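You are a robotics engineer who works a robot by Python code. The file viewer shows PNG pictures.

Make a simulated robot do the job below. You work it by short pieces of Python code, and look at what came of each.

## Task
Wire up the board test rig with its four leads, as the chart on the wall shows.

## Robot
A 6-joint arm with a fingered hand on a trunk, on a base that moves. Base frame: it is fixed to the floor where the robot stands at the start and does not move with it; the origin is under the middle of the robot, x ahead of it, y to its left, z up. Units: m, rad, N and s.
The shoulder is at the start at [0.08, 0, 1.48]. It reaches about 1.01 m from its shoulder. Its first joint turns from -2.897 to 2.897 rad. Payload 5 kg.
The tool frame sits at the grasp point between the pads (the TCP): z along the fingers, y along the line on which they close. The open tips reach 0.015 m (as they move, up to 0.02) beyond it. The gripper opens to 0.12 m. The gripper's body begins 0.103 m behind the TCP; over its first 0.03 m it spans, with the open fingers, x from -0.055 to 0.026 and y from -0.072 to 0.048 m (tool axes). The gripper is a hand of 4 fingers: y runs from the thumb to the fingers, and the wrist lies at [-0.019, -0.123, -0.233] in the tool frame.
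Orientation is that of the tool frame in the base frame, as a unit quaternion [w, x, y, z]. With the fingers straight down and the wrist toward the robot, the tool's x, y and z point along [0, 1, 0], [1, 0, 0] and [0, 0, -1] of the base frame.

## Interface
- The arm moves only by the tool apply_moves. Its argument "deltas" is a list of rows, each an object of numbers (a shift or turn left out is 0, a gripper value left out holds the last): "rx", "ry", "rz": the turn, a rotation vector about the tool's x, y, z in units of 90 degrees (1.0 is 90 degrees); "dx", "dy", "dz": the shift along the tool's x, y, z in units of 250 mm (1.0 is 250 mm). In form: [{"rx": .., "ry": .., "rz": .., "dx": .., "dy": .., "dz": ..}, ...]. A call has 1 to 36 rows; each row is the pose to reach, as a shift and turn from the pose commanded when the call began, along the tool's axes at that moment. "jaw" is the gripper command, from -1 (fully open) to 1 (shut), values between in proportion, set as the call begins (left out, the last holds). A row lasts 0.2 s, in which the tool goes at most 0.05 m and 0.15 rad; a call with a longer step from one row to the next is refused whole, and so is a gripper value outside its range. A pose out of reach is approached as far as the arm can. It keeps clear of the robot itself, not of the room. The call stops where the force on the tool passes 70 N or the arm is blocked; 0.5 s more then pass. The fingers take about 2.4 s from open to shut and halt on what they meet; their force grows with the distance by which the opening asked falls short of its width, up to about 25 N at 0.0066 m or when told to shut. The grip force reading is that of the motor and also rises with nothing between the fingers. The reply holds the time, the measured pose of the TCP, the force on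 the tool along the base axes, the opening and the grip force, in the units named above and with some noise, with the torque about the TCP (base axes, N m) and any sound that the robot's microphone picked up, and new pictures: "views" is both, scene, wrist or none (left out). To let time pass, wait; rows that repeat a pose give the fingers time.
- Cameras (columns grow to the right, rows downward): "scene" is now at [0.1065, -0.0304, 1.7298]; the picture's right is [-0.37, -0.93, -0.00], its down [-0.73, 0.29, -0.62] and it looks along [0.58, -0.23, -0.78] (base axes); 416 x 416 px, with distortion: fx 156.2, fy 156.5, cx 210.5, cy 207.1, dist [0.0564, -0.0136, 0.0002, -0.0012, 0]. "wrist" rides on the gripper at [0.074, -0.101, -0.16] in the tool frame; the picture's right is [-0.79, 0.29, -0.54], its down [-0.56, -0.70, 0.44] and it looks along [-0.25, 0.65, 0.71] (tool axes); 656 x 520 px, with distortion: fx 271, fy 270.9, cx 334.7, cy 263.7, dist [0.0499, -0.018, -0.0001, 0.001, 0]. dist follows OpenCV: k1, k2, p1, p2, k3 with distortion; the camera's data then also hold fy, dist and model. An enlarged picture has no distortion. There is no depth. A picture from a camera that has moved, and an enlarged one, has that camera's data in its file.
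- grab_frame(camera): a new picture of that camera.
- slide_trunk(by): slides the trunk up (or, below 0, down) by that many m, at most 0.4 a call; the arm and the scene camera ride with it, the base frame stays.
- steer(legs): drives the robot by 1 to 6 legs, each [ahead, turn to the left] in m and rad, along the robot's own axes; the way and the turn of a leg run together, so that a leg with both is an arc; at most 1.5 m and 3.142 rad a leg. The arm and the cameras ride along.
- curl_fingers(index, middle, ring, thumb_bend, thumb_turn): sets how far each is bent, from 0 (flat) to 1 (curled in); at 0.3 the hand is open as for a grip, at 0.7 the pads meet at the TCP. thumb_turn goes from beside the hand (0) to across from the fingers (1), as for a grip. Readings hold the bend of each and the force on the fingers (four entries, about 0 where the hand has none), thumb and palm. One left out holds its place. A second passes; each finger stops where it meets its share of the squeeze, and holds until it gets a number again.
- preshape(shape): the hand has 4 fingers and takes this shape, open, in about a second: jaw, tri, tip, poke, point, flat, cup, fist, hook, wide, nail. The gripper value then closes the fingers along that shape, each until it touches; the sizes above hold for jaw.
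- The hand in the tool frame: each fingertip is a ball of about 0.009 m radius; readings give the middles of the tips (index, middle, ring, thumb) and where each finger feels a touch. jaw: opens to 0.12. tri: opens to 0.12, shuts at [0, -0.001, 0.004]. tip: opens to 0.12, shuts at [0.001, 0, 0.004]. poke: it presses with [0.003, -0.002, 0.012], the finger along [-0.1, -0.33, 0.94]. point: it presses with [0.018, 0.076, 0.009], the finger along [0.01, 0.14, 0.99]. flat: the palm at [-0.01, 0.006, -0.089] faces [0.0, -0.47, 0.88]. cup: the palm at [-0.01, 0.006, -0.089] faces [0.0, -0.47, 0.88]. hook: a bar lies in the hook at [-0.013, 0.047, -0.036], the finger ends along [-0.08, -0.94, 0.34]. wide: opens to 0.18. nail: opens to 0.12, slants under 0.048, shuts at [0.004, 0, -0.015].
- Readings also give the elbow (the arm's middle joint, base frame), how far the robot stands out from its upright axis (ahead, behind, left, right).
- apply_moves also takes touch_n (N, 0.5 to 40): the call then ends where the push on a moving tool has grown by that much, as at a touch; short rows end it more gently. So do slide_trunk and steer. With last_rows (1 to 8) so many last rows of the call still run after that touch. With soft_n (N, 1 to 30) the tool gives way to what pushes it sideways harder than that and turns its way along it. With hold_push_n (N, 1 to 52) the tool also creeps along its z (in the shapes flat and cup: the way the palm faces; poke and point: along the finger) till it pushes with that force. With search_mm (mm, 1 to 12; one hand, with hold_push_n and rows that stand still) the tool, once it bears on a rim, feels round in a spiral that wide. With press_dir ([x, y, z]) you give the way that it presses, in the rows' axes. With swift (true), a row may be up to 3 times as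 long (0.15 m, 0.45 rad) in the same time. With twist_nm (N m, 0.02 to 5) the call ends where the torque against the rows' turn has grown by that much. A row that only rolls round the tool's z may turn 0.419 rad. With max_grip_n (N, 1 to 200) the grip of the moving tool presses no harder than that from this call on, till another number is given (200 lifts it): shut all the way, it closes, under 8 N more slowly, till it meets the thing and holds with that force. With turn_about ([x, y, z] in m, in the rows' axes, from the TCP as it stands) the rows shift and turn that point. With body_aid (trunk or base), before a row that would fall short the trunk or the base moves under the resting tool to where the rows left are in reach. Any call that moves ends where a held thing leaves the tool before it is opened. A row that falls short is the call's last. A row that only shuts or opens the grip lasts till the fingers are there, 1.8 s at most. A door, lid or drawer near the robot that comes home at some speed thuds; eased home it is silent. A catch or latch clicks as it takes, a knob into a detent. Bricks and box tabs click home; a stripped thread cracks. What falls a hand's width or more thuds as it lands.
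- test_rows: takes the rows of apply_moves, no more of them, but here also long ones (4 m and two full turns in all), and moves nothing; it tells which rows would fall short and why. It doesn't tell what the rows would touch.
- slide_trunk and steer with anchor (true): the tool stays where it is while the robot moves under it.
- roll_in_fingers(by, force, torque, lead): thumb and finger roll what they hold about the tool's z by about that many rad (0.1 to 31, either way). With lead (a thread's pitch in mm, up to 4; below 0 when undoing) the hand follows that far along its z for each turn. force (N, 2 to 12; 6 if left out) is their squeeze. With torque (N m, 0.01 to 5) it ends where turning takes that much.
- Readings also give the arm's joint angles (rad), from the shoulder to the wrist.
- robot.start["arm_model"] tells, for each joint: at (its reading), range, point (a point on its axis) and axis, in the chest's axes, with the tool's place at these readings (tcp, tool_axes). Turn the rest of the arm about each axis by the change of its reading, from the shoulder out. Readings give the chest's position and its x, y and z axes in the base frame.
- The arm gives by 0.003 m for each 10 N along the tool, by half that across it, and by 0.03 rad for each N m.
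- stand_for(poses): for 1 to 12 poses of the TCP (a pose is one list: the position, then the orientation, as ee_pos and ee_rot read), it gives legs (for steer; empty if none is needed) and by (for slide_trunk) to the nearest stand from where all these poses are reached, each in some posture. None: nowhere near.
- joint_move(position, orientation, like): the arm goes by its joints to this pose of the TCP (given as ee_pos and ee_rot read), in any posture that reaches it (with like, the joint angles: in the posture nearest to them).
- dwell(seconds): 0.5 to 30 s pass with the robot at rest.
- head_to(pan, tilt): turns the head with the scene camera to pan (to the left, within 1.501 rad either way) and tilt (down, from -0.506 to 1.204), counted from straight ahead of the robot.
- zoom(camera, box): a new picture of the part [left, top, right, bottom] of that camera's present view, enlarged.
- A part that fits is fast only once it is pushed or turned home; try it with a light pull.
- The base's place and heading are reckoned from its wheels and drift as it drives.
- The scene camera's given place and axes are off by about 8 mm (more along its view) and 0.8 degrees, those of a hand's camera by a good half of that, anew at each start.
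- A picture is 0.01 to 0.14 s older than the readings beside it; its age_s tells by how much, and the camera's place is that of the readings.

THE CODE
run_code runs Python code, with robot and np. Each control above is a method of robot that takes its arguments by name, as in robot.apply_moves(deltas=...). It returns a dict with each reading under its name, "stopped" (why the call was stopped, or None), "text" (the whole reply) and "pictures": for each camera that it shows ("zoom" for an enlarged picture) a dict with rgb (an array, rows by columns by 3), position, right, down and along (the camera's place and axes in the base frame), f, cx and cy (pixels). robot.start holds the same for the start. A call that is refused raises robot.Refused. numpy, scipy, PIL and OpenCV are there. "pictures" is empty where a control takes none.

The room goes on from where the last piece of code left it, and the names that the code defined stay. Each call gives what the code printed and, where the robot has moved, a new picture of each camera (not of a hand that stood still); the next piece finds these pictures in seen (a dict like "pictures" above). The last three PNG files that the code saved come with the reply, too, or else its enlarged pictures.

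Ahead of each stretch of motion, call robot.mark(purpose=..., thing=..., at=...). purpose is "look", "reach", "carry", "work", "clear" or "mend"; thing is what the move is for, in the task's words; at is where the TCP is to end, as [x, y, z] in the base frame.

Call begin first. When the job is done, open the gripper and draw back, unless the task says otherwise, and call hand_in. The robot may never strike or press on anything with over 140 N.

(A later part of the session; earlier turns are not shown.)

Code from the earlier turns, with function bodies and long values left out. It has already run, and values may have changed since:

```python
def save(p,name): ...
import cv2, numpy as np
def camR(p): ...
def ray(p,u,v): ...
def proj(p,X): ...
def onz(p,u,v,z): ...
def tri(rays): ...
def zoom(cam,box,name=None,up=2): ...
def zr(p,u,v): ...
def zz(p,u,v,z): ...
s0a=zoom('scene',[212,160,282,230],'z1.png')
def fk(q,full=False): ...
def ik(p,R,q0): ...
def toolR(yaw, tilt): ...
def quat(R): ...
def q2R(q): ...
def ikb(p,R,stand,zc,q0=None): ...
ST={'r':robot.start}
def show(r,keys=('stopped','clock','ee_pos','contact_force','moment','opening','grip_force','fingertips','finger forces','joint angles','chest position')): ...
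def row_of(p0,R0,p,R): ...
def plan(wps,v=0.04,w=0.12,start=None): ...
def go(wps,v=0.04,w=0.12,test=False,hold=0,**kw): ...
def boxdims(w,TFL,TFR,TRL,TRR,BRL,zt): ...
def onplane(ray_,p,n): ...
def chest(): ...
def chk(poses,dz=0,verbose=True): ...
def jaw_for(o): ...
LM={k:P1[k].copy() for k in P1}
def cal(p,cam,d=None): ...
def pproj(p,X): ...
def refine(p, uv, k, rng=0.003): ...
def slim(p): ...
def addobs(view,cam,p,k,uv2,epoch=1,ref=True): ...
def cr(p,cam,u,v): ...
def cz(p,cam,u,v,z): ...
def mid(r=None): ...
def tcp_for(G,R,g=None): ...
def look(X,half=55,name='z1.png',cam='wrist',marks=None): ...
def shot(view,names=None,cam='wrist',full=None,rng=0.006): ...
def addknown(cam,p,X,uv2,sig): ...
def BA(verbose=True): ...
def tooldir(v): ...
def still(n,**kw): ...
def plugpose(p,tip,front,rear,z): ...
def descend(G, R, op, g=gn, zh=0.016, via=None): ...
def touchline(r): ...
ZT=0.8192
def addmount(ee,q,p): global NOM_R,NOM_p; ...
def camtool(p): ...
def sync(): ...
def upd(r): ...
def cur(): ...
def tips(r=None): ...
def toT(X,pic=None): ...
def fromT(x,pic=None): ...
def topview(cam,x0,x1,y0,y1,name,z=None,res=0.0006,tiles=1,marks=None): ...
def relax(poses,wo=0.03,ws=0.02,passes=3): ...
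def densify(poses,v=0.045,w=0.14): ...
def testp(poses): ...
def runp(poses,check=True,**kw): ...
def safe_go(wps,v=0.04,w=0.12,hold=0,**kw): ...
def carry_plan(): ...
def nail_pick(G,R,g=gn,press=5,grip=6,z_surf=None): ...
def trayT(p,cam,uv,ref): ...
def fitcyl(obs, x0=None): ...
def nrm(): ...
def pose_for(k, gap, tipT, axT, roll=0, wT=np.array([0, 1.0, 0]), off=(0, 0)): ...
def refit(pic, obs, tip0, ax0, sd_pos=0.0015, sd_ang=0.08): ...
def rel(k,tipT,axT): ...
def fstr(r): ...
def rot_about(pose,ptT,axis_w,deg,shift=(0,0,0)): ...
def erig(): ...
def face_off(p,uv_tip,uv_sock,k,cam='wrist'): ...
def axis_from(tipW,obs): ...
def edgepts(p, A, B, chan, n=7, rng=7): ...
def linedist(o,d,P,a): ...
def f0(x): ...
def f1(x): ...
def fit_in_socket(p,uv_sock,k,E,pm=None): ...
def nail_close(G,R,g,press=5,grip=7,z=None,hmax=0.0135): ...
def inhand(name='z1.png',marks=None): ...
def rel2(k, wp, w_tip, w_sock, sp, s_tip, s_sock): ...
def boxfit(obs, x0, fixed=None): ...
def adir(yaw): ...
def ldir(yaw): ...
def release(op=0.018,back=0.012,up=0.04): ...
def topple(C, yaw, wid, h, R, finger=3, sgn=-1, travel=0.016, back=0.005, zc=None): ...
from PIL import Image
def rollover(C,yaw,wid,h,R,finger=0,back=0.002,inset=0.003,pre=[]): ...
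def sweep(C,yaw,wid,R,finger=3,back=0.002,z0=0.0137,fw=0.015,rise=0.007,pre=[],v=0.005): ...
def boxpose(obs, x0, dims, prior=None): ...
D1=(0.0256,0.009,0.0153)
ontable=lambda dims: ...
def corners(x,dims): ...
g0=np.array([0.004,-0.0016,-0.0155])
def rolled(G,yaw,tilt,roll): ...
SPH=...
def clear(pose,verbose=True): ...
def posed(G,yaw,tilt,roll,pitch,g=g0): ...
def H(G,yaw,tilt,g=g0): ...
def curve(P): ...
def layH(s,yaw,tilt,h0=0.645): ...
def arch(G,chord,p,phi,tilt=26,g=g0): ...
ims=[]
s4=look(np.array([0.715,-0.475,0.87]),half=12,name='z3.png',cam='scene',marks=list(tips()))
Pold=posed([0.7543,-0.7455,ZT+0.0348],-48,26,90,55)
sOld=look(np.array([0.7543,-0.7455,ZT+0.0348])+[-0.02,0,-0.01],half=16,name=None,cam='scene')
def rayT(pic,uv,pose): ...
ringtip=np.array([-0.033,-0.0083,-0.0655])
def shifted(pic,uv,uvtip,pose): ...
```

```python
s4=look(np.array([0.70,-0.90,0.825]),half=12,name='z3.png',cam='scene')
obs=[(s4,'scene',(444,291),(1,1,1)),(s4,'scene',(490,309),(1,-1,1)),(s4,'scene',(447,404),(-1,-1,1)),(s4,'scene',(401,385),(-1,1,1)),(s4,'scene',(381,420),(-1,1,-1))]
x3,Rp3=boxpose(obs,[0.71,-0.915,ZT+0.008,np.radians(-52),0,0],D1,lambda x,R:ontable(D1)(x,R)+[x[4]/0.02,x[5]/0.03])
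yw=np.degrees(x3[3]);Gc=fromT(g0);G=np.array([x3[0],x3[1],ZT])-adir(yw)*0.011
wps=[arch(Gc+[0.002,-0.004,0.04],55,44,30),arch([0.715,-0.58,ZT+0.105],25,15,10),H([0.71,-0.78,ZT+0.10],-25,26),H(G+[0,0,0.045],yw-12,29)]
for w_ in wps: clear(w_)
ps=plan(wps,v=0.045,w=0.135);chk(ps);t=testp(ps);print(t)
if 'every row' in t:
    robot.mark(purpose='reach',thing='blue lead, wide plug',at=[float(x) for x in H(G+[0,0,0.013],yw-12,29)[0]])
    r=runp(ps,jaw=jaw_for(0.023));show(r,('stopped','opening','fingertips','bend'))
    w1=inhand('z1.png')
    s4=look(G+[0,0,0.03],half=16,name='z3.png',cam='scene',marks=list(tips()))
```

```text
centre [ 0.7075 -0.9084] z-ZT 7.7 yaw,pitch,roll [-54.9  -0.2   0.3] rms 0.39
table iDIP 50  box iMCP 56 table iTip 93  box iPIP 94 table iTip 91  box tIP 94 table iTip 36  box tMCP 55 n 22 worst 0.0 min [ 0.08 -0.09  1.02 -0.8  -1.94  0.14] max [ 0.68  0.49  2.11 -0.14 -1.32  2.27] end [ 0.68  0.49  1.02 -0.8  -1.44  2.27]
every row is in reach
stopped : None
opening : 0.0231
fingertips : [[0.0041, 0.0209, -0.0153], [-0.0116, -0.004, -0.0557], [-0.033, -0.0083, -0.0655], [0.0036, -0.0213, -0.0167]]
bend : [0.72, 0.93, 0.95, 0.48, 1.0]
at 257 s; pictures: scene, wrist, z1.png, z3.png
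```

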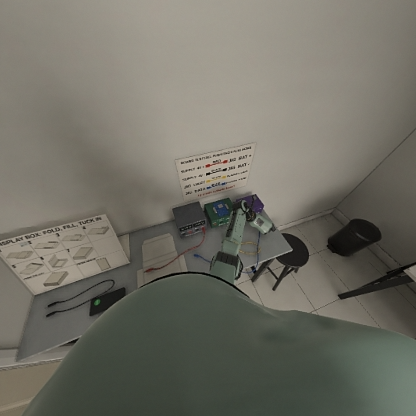

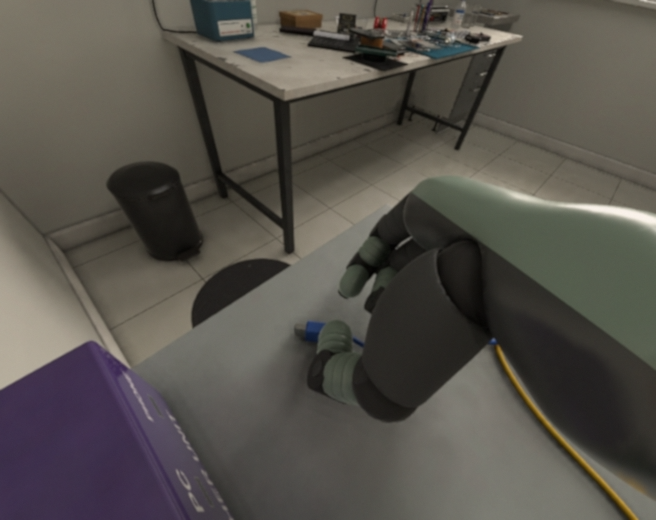

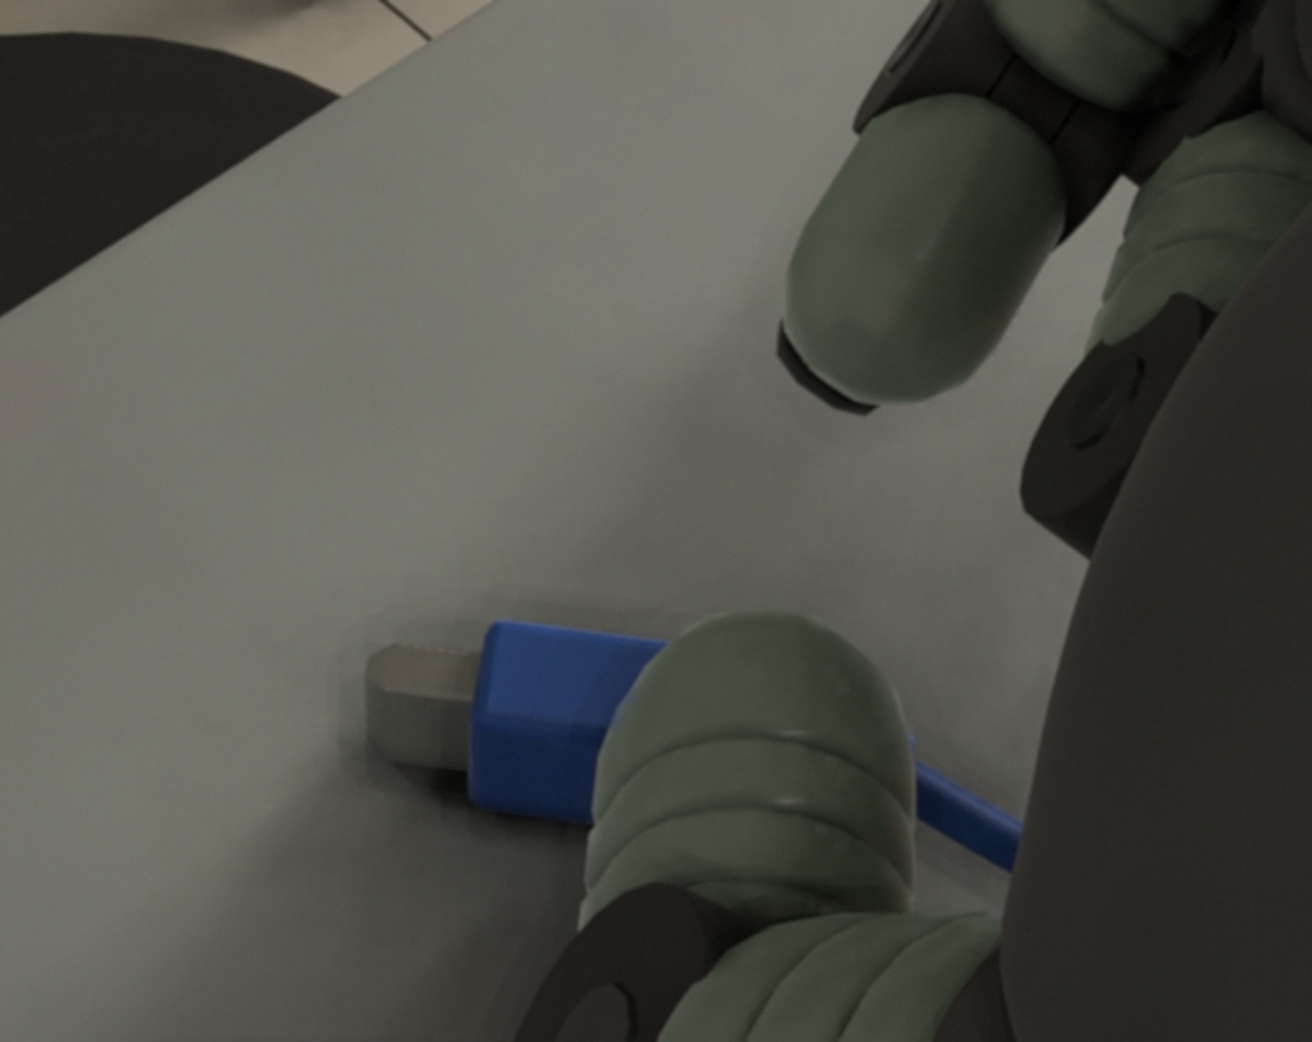

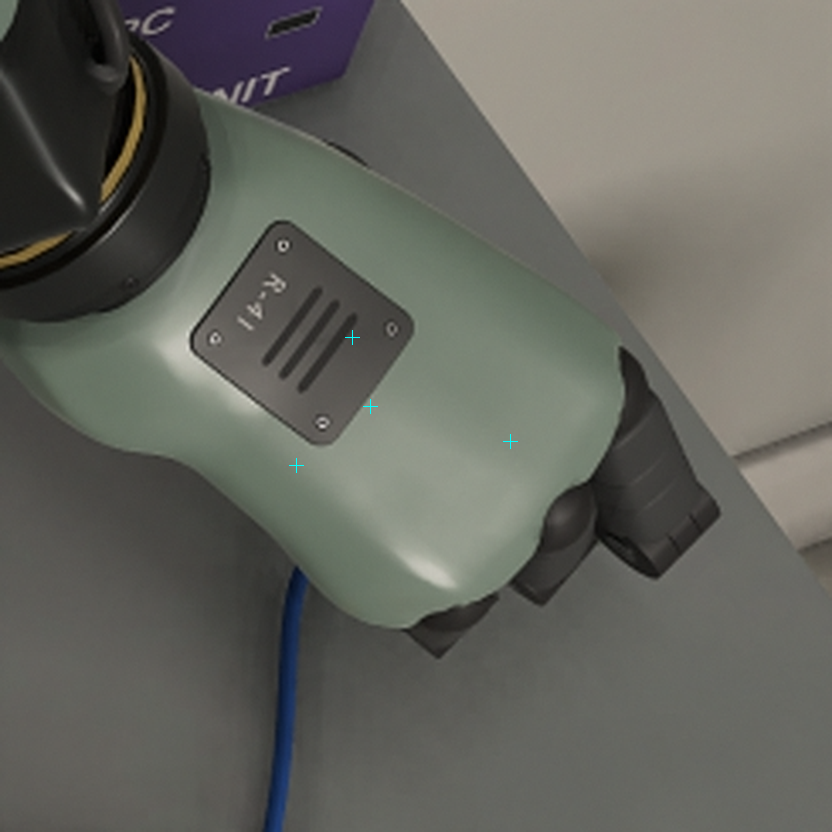

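```python
import inspect
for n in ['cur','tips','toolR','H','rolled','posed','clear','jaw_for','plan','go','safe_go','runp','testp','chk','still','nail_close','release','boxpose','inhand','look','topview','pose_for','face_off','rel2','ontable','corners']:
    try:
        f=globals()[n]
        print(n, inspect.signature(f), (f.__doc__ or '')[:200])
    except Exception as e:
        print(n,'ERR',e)
print(cur())
print(tips())
```

```text
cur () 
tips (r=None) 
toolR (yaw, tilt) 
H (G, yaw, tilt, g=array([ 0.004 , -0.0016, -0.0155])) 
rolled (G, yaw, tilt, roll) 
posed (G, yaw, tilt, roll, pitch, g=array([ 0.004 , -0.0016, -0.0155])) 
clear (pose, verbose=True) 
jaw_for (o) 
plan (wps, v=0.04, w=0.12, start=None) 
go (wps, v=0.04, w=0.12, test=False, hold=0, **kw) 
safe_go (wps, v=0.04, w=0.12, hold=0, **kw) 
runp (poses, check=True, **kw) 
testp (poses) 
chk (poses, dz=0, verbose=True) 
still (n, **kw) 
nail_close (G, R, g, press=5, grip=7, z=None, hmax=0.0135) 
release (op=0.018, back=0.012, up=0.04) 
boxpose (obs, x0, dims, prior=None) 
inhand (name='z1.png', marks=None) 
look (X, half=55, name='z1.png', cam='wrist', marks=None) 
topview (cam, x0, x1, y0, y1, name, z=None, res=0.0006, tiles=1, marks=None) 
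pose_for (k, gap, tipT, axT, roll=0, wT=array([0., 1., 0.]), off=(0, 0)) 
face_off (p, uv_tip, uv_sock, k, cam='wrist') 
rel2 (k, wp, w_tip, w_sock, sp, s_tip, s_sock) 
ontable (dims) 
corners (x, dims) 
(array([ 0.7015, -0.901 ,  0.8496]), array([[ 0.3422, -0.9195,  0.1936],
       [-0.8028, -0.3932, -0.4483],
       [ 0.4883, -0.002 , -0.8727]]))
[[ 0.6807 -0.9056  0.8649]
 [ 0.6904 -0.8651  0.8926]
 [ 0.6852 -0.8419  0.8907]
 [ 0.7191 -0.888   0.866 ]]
at 257 s; pictures: none, as the robot has not moved
```

```python
from PIL import Image
ps=robot.grab_frame(camera='scene')['pictures']['scene']
pw=robot.grab_frame(camera='wrist')['pictures']['wrist']
Image.fromarray(ps['rgb']).resize((832,832),Image.LANCZOS).save('a_scene.png')
Image.fromarray(pw['rgb']).resize((1312,1040),Image.LANCZOS).save('a_wrist.png')
topview('scene',0.52,0.90,-1.0,-0.40,'a_top.png')
```

```text
at 257 s; pictures: a_scene.png, a_wrist.png, a_top.png
```

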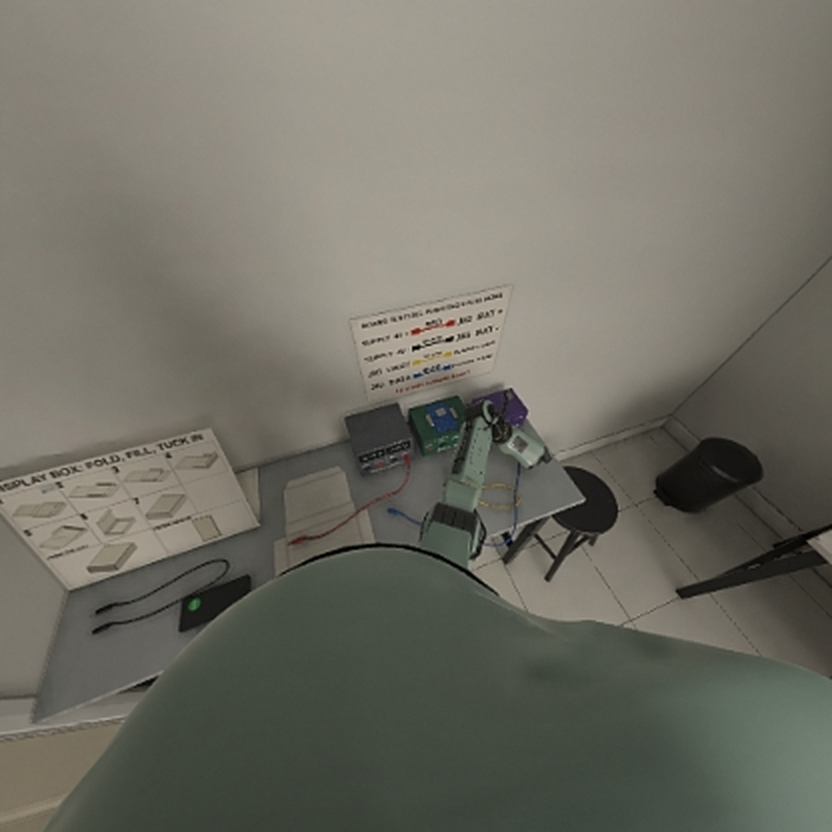

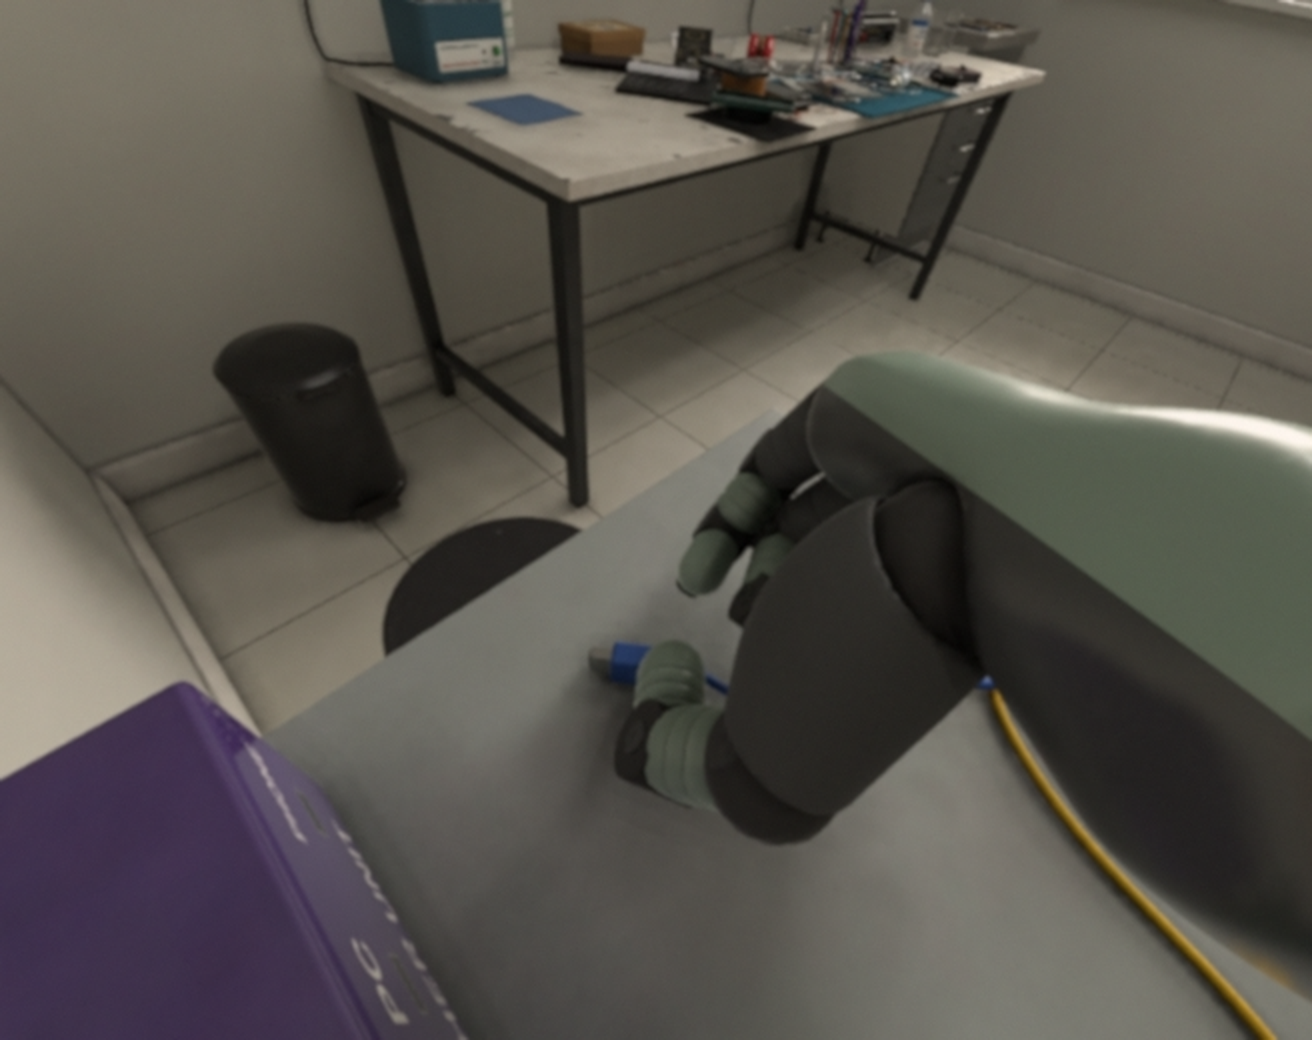

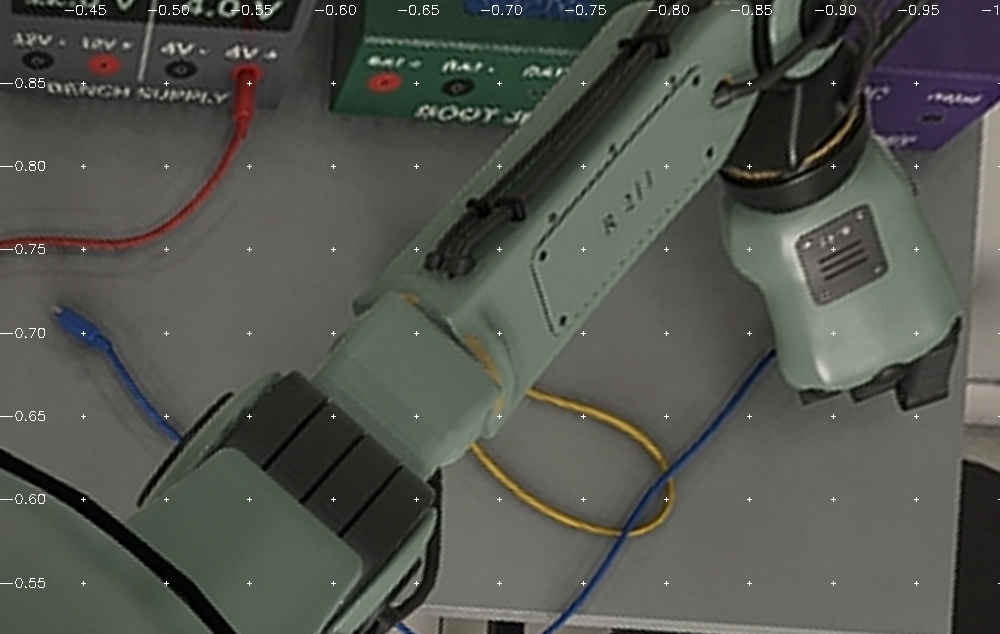

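```python
p,R=cur()
tgt=(p+np.array([0,0,0.035]),R)
robot.mark(purpose='reach',thing='blue lead, wide plug',at=list(map(float,tgt[0])))
r=go([tgt],v=0.02)
FD=[]
def fl(r,tag=''):
    upd(r); FD.append((tag,r['shape'],r['bend'],r['fingertips']))
    print(tag,r['shape'],r['bend'],r['opening'],(np.array(r['fingertips'])*1e3).round(1).tolist(),r['finger forces'],r['grip_force'])
r=robot.preshape(shape='tip'); fl(r,'tip')
r=robot.curl_fingers(index=0.5,thumb_bend=0.7); fl(r,'i.5 t.7')
za=inhand('z1.png')
```

```text
tip tip [0.32, 0.93, 0.95, 0.34, 0.97] 0.1075 [[-0.3, 66.1, 3.7], [-11.6, -4.0, -55.7], [-33.0, -8.3, -65.5], [2.9, -67.3, 2.6]] [0.0, 0.1, 0.0, 0.0, 0.1, 0.0] 0.1
i.5 t.7 fingers [0.43, 0.93, 0.95, 0.71, 0.99] 0.0437 [[8.2, 47.6, 6.3], [-11.6, -4.0, -55.7], [-33.0, -8.3, -65.5], [7.6, -9.8, 3.8]] [0.1, 0.0, 0.0, 0.0, 0.0, 0.0] 0.1
at 260 s; pictures: scene, wrist, z1.png
```

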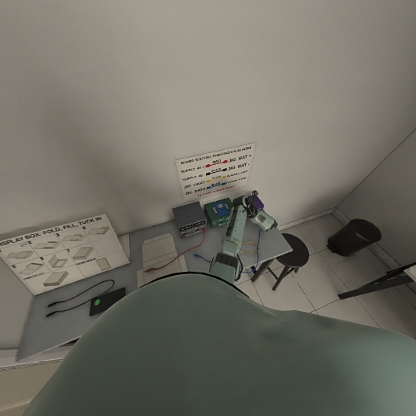

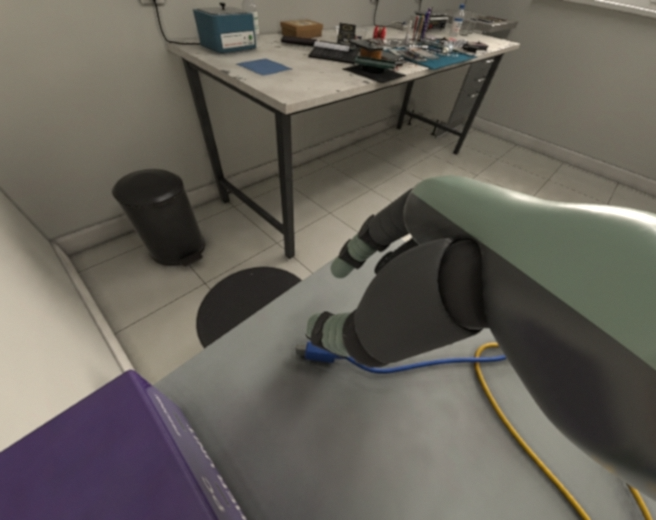

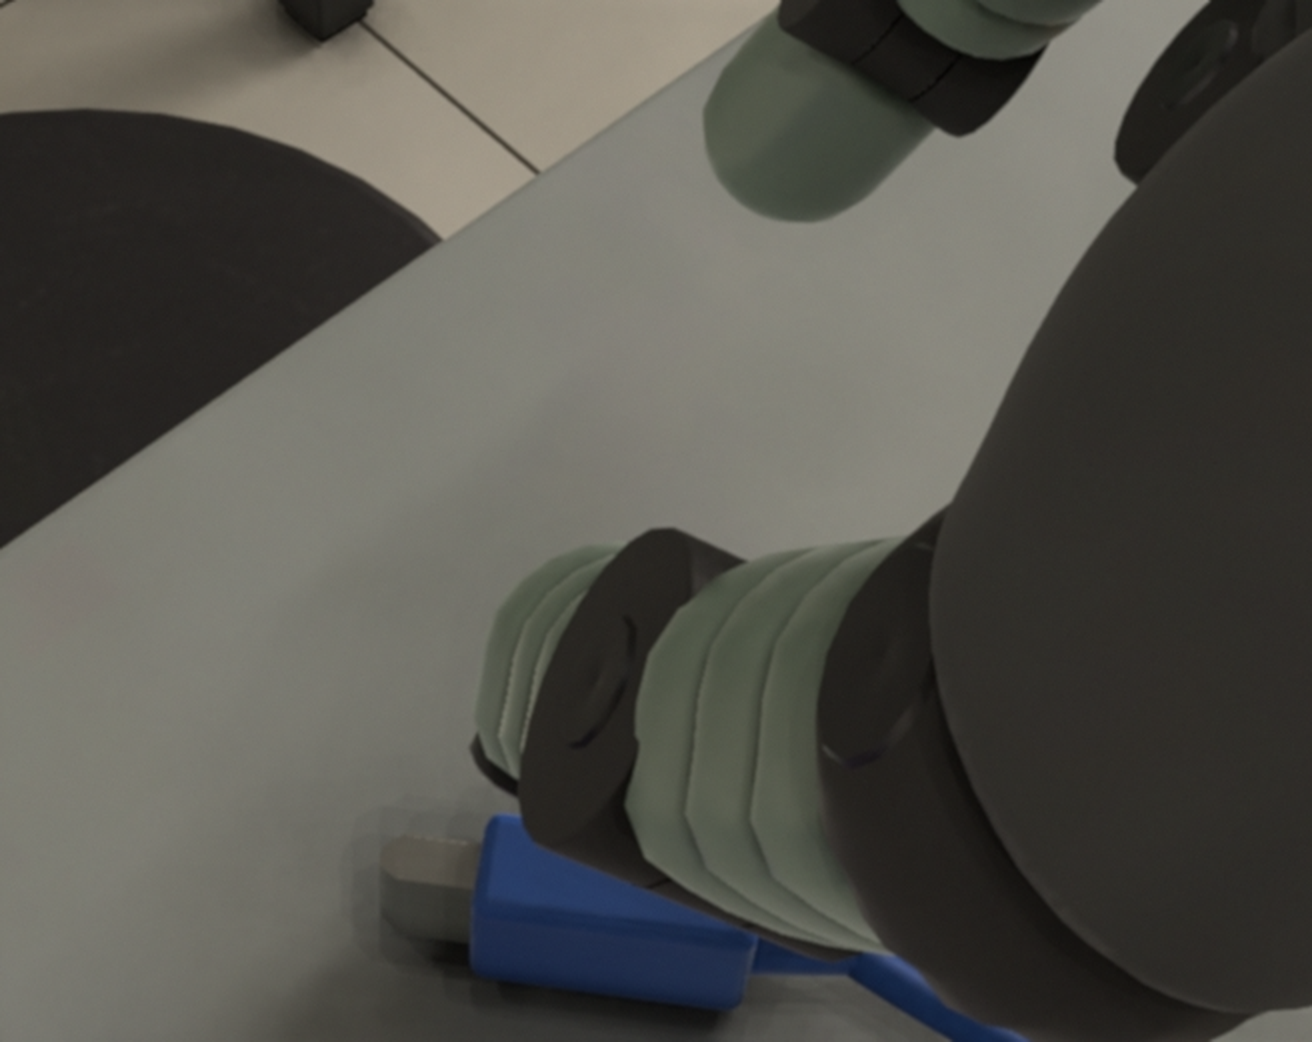

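```python
r=robot.curl_fingers(thumb_bend=0.8); fl(r,'t.8')
zb=inhand('z1.png')
r=robot.curl_fingers(index=0.55,thumb_bend=0.87); fl(r,'i.55 t.87')
zc=inhand('z2.png')
```

```text
t.8 fingers [0.5, 0.93, 0.95, 0.8, 0.99] 0.0152 [[8.3, 38.7, 5.3], [-11.6, -4.0, -55.7], [-33.0, -8.3, -65.5], [12.5, 11.1, -6.2]] [0.0, 0.0, 0.0, 0.0, 0.1, 0.0] 0.0
i.55 t.87 fingers [0.54, 0.93, 0.95, 0.89, 1.0] 0.007 [[8.3, 33.4, 5.0], [-11.6, -4.0, -55.7], [-33.0, -8.3, -65.5], [12.6, 22.9, -15.0]] [0.0, 0.0, 0.0, 0.0, 0.1, 0.1] 0.1
at 262 s; pictures: scene, wrist, z1.png, z2.png
```

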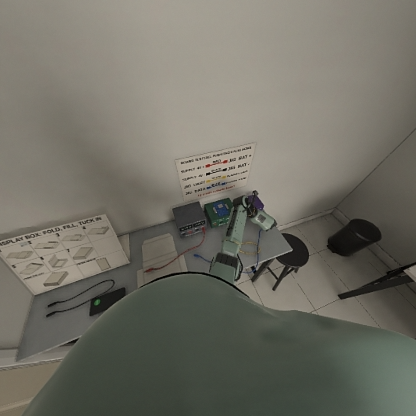

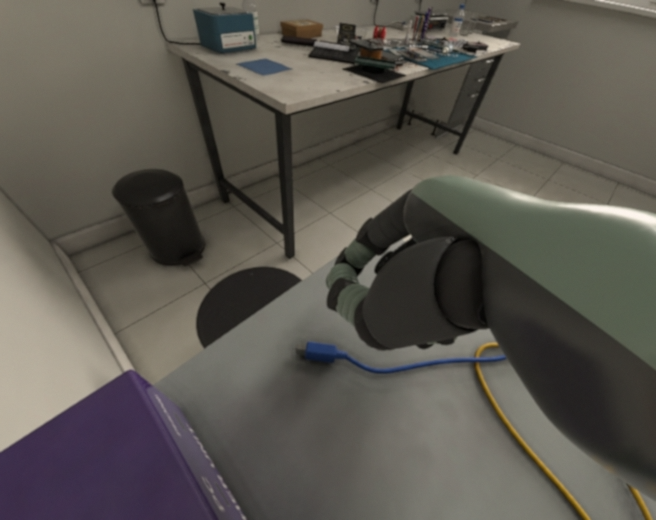

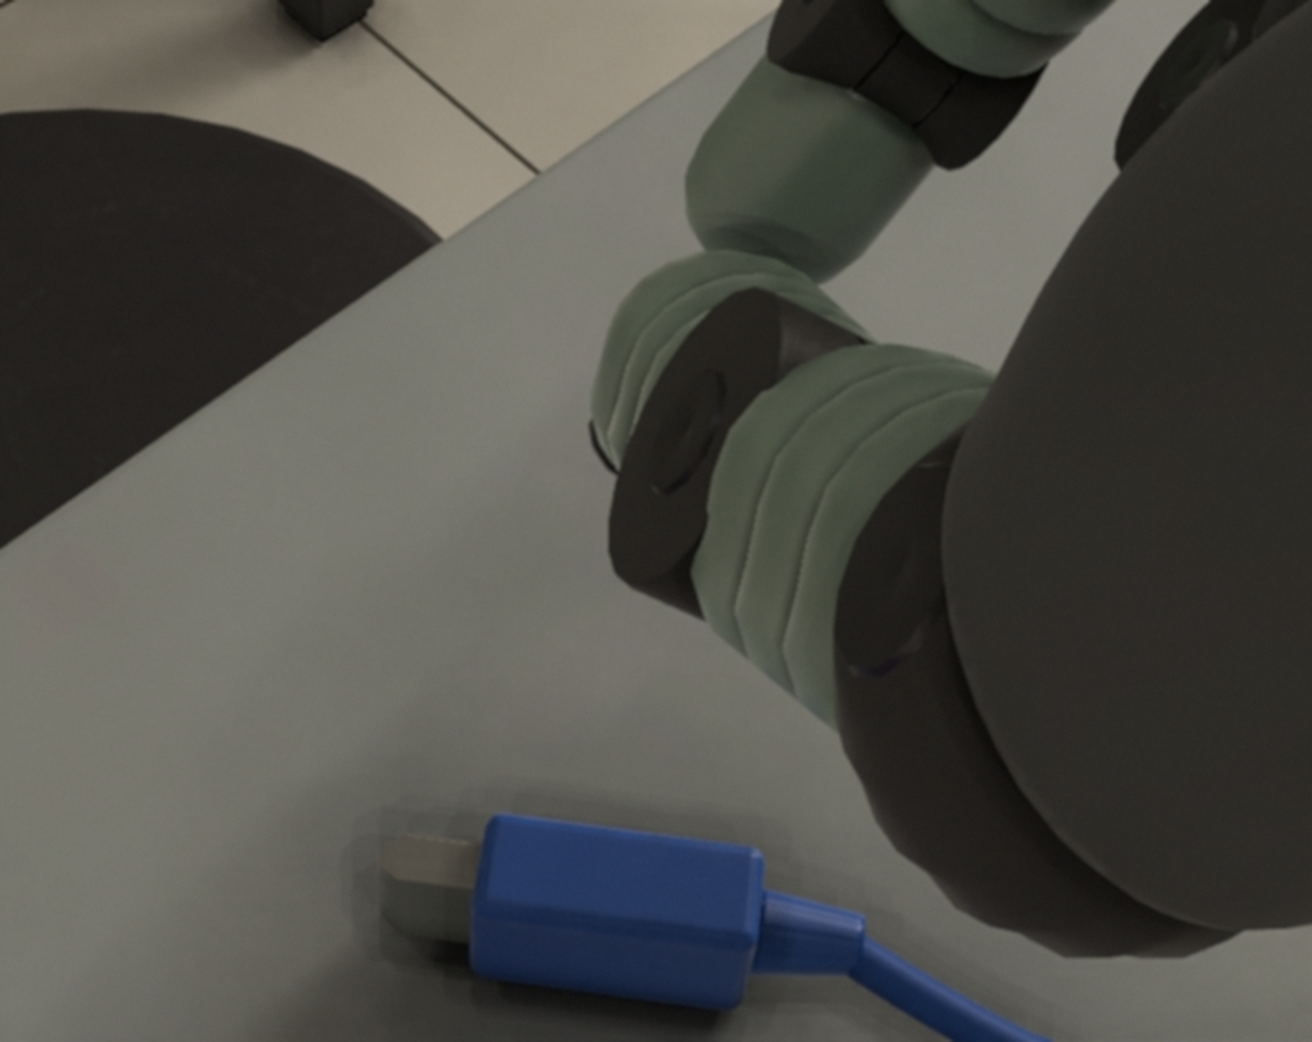

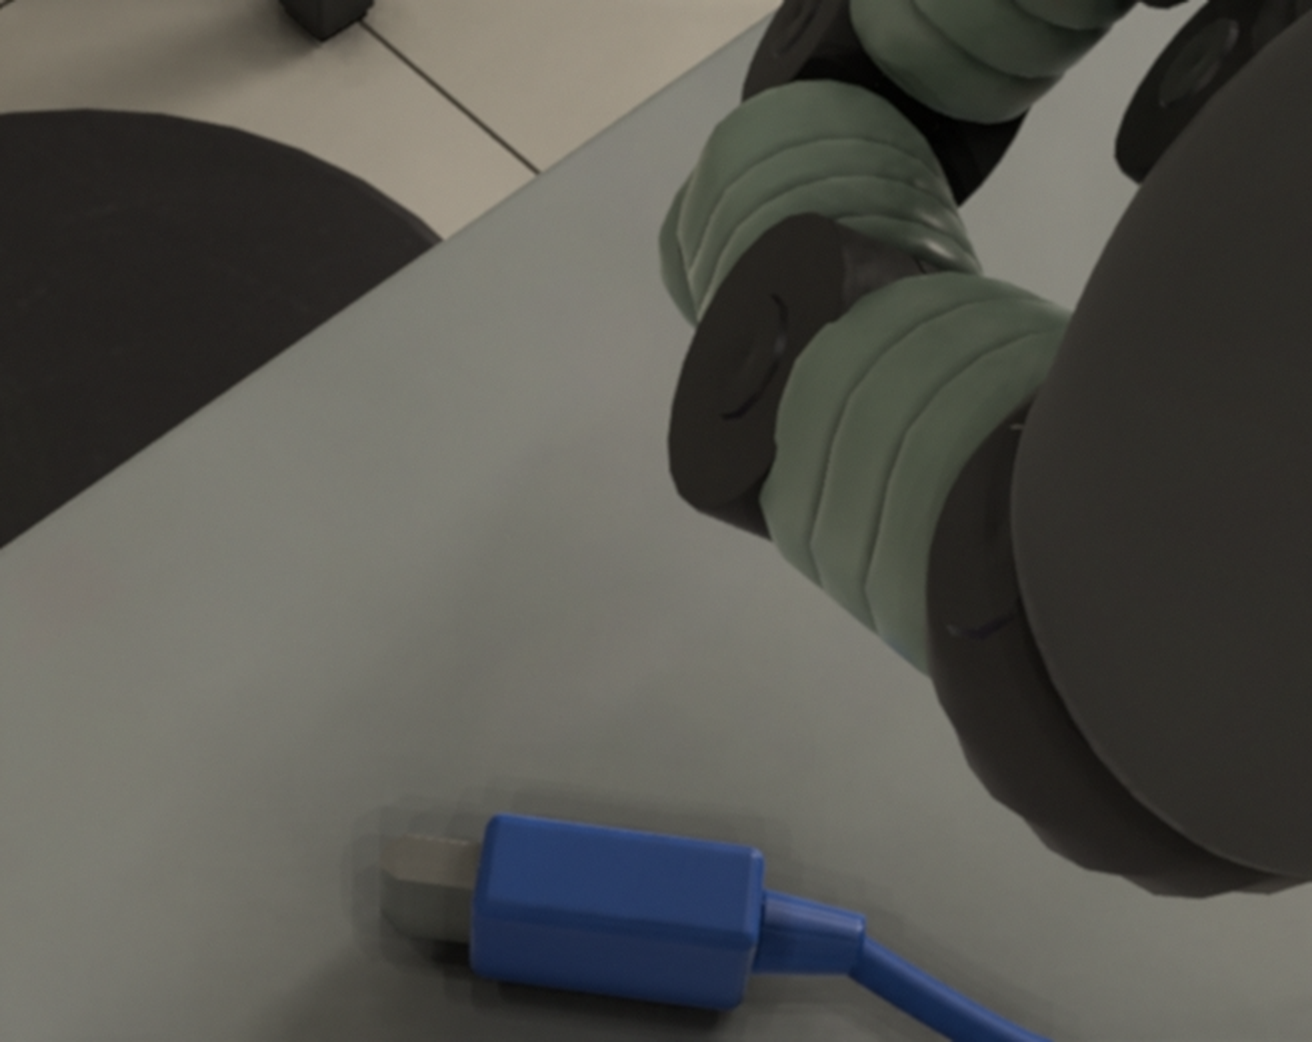

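```python
def Tz(pic,uv,x,cam='wrist'):
    c=toT(np.array(pic['position']),pic)
    X=toT(cz(pic,cam,uv[0],uv[1],ZT),pic)
    d=X-c; return c+d*(x-c[0])/d[0]
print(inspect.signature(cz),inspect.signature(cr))
for nm,pic,uvs in [('t.7',za,[((600,680),.018),((870,700),.016)]),('t.8',zb,[((688,430),.022),((885,590),.019),((790,15),.019)]),('t.88',zc,[((752,355),.022),((790,35),.019)])]:
    for uv,x in uvs: print(nm,uv,(Tz(pic,uv,x)*1e3).round(1))
obs=[(zb,'wrist',(492,814),(1,-1,1)),(zb,'wrist',(473,908),(1,1,1)),(zb,'wrist',(471,975),(1,1,-1)),(zb,'wrist',(766,849),(-1,-1,1)),(zb,'wrist',(758,942),(-1,1,1)),(zb,'wrist',(745,1010),(-1,1,-1))]
print(x3, D1)
xb1=boxpose(obs,x3,D1,ontable(D1)); print(xb1)
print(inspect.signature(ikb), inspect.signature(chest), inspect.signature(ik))
```

```text
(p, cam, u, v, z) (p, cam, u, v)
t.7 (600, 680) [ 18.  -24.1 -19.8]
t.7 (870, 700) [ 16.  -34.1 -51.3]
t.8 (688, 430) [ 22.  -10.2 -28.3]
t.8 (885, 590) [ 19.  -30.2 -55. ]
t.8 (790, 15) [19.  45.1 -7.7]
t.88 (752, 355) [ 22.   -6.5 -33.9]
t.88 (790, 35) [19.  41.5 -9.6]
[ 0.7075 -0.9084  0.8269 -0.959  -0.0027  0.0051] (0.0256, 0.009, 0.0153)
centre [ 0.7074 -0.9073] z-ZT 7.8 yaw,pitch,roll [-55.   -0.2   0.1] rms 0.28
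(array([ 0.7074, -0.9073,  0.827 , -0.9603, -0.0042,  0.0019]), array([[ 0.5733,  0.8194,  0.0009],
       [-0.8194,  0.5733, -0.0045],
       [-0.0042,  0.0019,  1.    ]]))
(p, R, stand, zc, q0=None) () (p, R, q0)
at 262 s; pictures: none, as the robot has not moved
```

```python
xb1=xb1[0] if isinstance(xb1,tuple) else xb1
SPH_nail=dict(SPH)
SP2={'iTip':((0.0083,0.036,0.0053),0.009),'iDIP':((0.008,0.044,-0.008),0.0115),'iPIP':((0.009,0.054,-0.035),0.0125),'iMCP':((0.012,0.040,-0.08),0.016),
 'tTip':((0.0125,0.0111,-0.0062),0.009),'tIP':((0.011,-0.010,-0.028),0.013),'tMCP':((0.008,-0.030,-0.055),0.017)}
for k in ['mPIP','rPIP','mDIP','rDIP','rMCP','tBase','cam','cuff','wrist']: SP2[k]=SPH_nail[k]
SPH.clear(); SPH.update(SP2)
UP=np.array([0,0,1.])
def gframe(ti,tt,tau):
    d=ti-tt; d=d/np.linalg.norm(d)
    x=np.array([1.,0,0]); x=x-(x@d)*d; x/=np.linalg.norm(x); z=np.cross(x,d)
    t=np.radians(tau); a=x*np.cos(t)+z*np.sin(t); dn=-x*np.sin(t)+z*np.cos(t)
    return np.c_[a,d,dn],(ti+tt)/2
def gpose(G,a,roll,FT,gT):
    # a: world axis; roll 0: d to the right, 90: d down
    a=np.array(a,float); rt=np.cross(a,UP); rt/=np.linalg.norm(rt); dn=np.cross(a,rt)
    c,s=np.cos(np.radians(roll)),np.sin(np.radians(roll))
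    d=rt*c+dn*s
    R=np.c_[a,d,np.cross(a,d)]@FT.T
    return (np.array(G)-R@gT,R)
tt=np.array([0.0125,0.0111,-0.0062]); ti=np.array([0.0083,0.0352,0.0052])
print(np.linalg.norm(ti-tt), nrm(), chest())
n_=nrm()
for tau in (20,30,40,50):
    FT,gT=gframe(ti,tt,tau)
    a=adir(-55.0); G=xb1[:3]-0.004*a; G[2]=ZT+0.0095
    P=gpose(G,a,0,FT,gT); print('tau',tau,'pick',end=' '); clear(P); print(); chk([P])
    for k in ['PH','FU','UART','DATA']:
        P=gpose(LM[k]-n_*0.017,n_,90,FT,gT); print('  ',k,end=' '); clear(P)
        for dz in (0,-0.15): chk([P],dz=dz)
```

```text
0.026989071862515025 [ 0.9979 -0.0649  0.    ] ((0.262, -0.361, -0.04), 1.4445)
tau 20 pick table tTip 0  box wrist 0 
n 1 worst 0.0106 min [ 0.55  0.76  0.21 -1.21 -1.37  2.52] max [ 0.55  0.76  0.21 -1.21 -1.37  2.52] end [ 0.55  0.76  0.21 -1.21 -1.37  2.52]
   PH table iDIP 11  box iTip 8 n 1 worst 0.0654 min [ 1.07  1.02  0.21  0.45 -1.32  0.75] max [ 1.07  1.02  0.21  0.45 -1.32  0.75] end [ 1.07  1.02  0.21  0.45 -1.32  0.75]
n 1 worst 0.0248 min [ 1.08  1.2   0.21  0.46 -1.57  0.81] max [ 1.08  1.2   0.21  0.46 -1.57  0.81] end [ 1.08  1.2   0.21  0.46 -1.57  0.81]
   FU table iDIP 11  box iTip 8 n 1 worst 0.0102 min [ 1.01  0.98  0.21  0.48 -1.37  0.77] max [ 1.01  0.98  0.21  0.48 -1.37  0.77] end [ 1.01  0.98  0.21  0.48 -1.37  0.77]
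n 1 worst 0.0 min [ 1.01  0.85  0.91  0.5  -1.9   1.03] max [ 1.01  0.85  0.91  0.5  -1.9   1.03] end [ 1.01  0.85  0.91  0.5  -1.9   1.03]
   UART table iDIP 10  box iTip 8 n 1 worst 0.0 min [ 0.93  0.6   0.93  0.49 -1.67  1.  ] max [ 0.93  0.6   0.93  0.49 -1.67  1.  ] end [ 0.93  0.6   0.93  0.49 -1.67  1.  ]
n 1 worst 0.0074 min [ 0.93  0.63  1.31  0.55 -2.01  1.2 ] max [ 0.93  0.63  1.31  0.55 -2.01  1.2 ] end [ 0.93  0.63  1.31  0.55 -2.01  1.2 ]
   DATA table iDIP 10  box iTip 8 n 1 worst 0.0 min [ 0.88  0.5   1.12  0.5  -1.71  1.07] max [ 0.88  0.5   1.12  0.5  -1.71  1.07] end [ 0.88  0.5   1.12  0.5  -1.71  1.07]
n 1 worst 0.0167 min [ 0.88  0.54  1.45  0.57 -2.01  1.27] max [ 0.88  0.54  1.45  0.57 -2.01  1.27] end [ 0.88  0.54  1.45  0.57 -2.01  1.27]
tau 30 pick table tTip 0  box wrist -19 
n 1 worst 0.0116 min [ 0.54  0.73  0.21 -1.29 -1.35  2.73] max [ 0.54  0.73  0.21 -1.29 -1.35  2.73] end [ 0.54  0.73  0.21 -1.29 -1.35  2.73]
   PH table iDIP 11  box tTip 8 n 1 worst 0.0471 min [ 1.08  1.01  0.21  0.49 -1.27  0.88] max [ 1.08  1.01  0.21  0.49 -1.27  0.88] end [ 1.08  1.01  0.21  0.49 -1.27  0.88]
n 1 worst 0.0049 min [ 1.09  1.19  0.21  0.49 -1.53  0.95] max [ 1.09  1.19  0.21  0.49 -1.53  0.95] end [ 1.09  1.19  0.21  0.49 -1.53  0.95]
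   FU table iDIP 11  box tTip 8 n 1 worst 0.0 min [ 1.01  0.81  0.55  0.5  -1.47  0.99] max [ 1.01  0.81  0.55  0.5  -1.47  0.99] end [ 1.01  0.81  0.55  0.5  -1.47  0.99]
n 1 worst 0.0 min [ 1.01  0.76  1.09  0.53 -1.9   1.23] max [ 1.01  0.76  1.09  0.53 -1.9   1.23] end [ 1.01  0.76  1.09  0.53 -1.9   1.23]
   UART table iDIP 10  box tTip 8 n 1 worst 0.0 min [ 0.93  0.51  1.1   0.51 -1.64  1.18] max [ 0.93  0.51  1.1   0.51 -1.64  1.18] end [ 0.93  0.51  1.1   0.51 -1.64  1.18]
n 1 worst 0.0 min [ 0.93  0.56  1.45  0.56 -2.    1.39] max [ 0.93  0.56  1.45  0.56 -2.    1.39] end [ 0.93  0.56  1.45  0.56 -2.    1.39]
   DATA table iDIP 10  box tTip 8 n 1 worst 0.0 min [ 0.88  0.41  1.25  0.51 -1.67  1.25] max [ 0.88  0.41  1.25  0.51 -1.67  1.25] end [ 0.88  0.41  1.25  0.51 -1.67  1.25]
n 1 worst 0.0043 min [ 0.88  0.48  1.58  0.57 -2.01  1.46] max [ 0.88  0.48  1.58  0.57 -2.01  1.46] end [ 0.88  0.48  1.58  0.57 -2.01  1.46]
tau 40 pick table rDIP -7  box wrist -32 
n 1 worst 0.017 min [ 0.53  0.69  0.21 -1.38 -1.34  2.93] max [ 0.53  0.69  0.21 -1.38 -1.34  2.93] end [ 0.53  0.69  0.21 -1.38 -1.34  2.93]
   PH table iDIP 11  box tTip 8 n 1 worst 0.0283 min [ 1.08  0.99  0.21  0.52 -1.22  1.01] max [ 1.08  0.99  0.21  0.52 -1.22  1.01] end [ 1.08  0.99  0.21  0.52 -1.22  1.01]
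n 1 worst 0.0 min [ 1.09  0.97  0.68  0.51 -1.67  1.21] max [ 1.09  0.97  0.68  0.51 -1.67  1.21] end [ 1.09  0.97  0.68  0.51 -1.67  1.21]
   FU table iDIP 11  box tTip 8 n 1 worst 0.0 min [ 1.01  0.66  0.83  0.51 -1.5   1.2 ] max [ 1.01  0.66  0.83  0.51 -1.5   1.2 ] end [ 1.01  0.66  0.83  0.51 -1.5   1.2 ]
n 1 worst 0.0 min [ 1.01  0.67  1.25  0.53 -1.88  1.42] max [ 1.01  0.67  1.25  0.53 -1.88  1.42] end [ 1.01  0.67  1.25  0.53 -1.88  1.42]
   UART table iDIP 10  box tTip 8 n 1 worst 0.0 min [ 0.92  0.43  1.23  0.5  -1.6   1.36] max [ 0.92  0.43  1.23  0.5  -1.6   1.36] end [ 0.92  0.43  1.23  0.5  -1.6   1.36]
n 1 worst 0.0 min [ 0.92  0.49  1.57  0.55 -1.95  1.57] max [ 0.92  0.49  1.57  0.55 -1.95  1.57] end [ 0.92  0.49  1.57  0.55 -1.95  1.57]
   DATA table iDIP 10  box tTip 8 n 1 worst 0.0 min [ 0.87  0.34  1.37  0.5  -1.62  1.43] max [ 0.87  0.34  1.37  0.5  -1.62  1.43] end [ 0.87  0.34  1.37  0.5  -1.62  1.43]
n 1 worst 0.0 min [ 0.87  0.42  1.69  0.55 -1.97  1.64] max [ 0.87  0.42  1.69  0.55 -1.97  1.64] end [ 0.87  0.42  1.69  0.55 -1.97  1.64]
tau 50 pick table rDIP -17  box wrist -28 
n 1 worst 0.0295 min [ 0.53  0.58  0.39 -1.43 -1.34  3.  ] max [ 0.53  0.58  0.39 -1.43 -1.34  3.  ] end [ 0.53  0.58  0.39 -1.43 -1.34  3.  ]
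   PH table iDIP 11  box tTip 8 n 1 worst 0.0094 min [ 1.08  0.98  0.21  0.54 -1.17  1.15] max [ 1.08  0.98  0.21  0.54 -1.17  1.15] end [ 1.08  0.98  0.21  0.54 -1.17  1.15]
n 1 worst 0.0 min [ 1.08  0.84  0.92  0.51 -1.69  1.43] max [ 1.08  0.84  0.92  0.51 -1.69  1.43] end [ 1.08  0.84  0.92  0.51 -1.69  1.43]
   FU table iDIP 11  box tTip 8 n 1 worst 0.0 min [ 1.    0.56  1.01  0.5  -1.48  1.41] max [ 1.    0.56  1.01  0.5  -1.48  1.41] end [ 1.    0.56  1.01  0.5  -1.48  1.41]
n 1 worst 0.0 min [ 1.    0.6   1.38  0.52 -1.84  1.61] max [ 1.    0.6   1.38  0.52 -1.84  1.61] end [ 1.    0.6   1.38  0.52 -1.84  1.61]
   UART table iDIP 10  box tTip 8 n 1 worst 0.0 min [ 0.9   0.35  1.35  0.48 -1.55  1.55] max [ 0.9   0.35  1.35  0.48 -1.55  1.55] end [ 0.9   0.35  1.35  0.48 -1.55  1.55]
n 1 worst 0.0 min [ 0.9   0.43  1.67  0.52 -1.91  1.75] max [ 0.9   0.43  1.67  0.52 -1.91  1.75] end [ 0.9   0.43  1.67  0.52 -1.91  1.75]
   DATA table iDIP 10  box tTip 8 n 1 worst 0.0 min [ 0.85  0.27  1.47  0.48 -1.56  1.62] max [ 0.85  0.27  1.47  0.48 -1.56  1.62] end [ 0.85  0.27  1.47  0.48 -1.56  1.62]
n 1 worst 0.0 min [ 0.85  0.36  1.78  0.51 -1.92  1.81] max [ 0.85  0.36  1.78  0.51 -1.92  1.81] end [ 0.85  0.36  1.78  0.51 -1.92  1.81]
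at 262 s; pictures: none, as the robot has not moved
```

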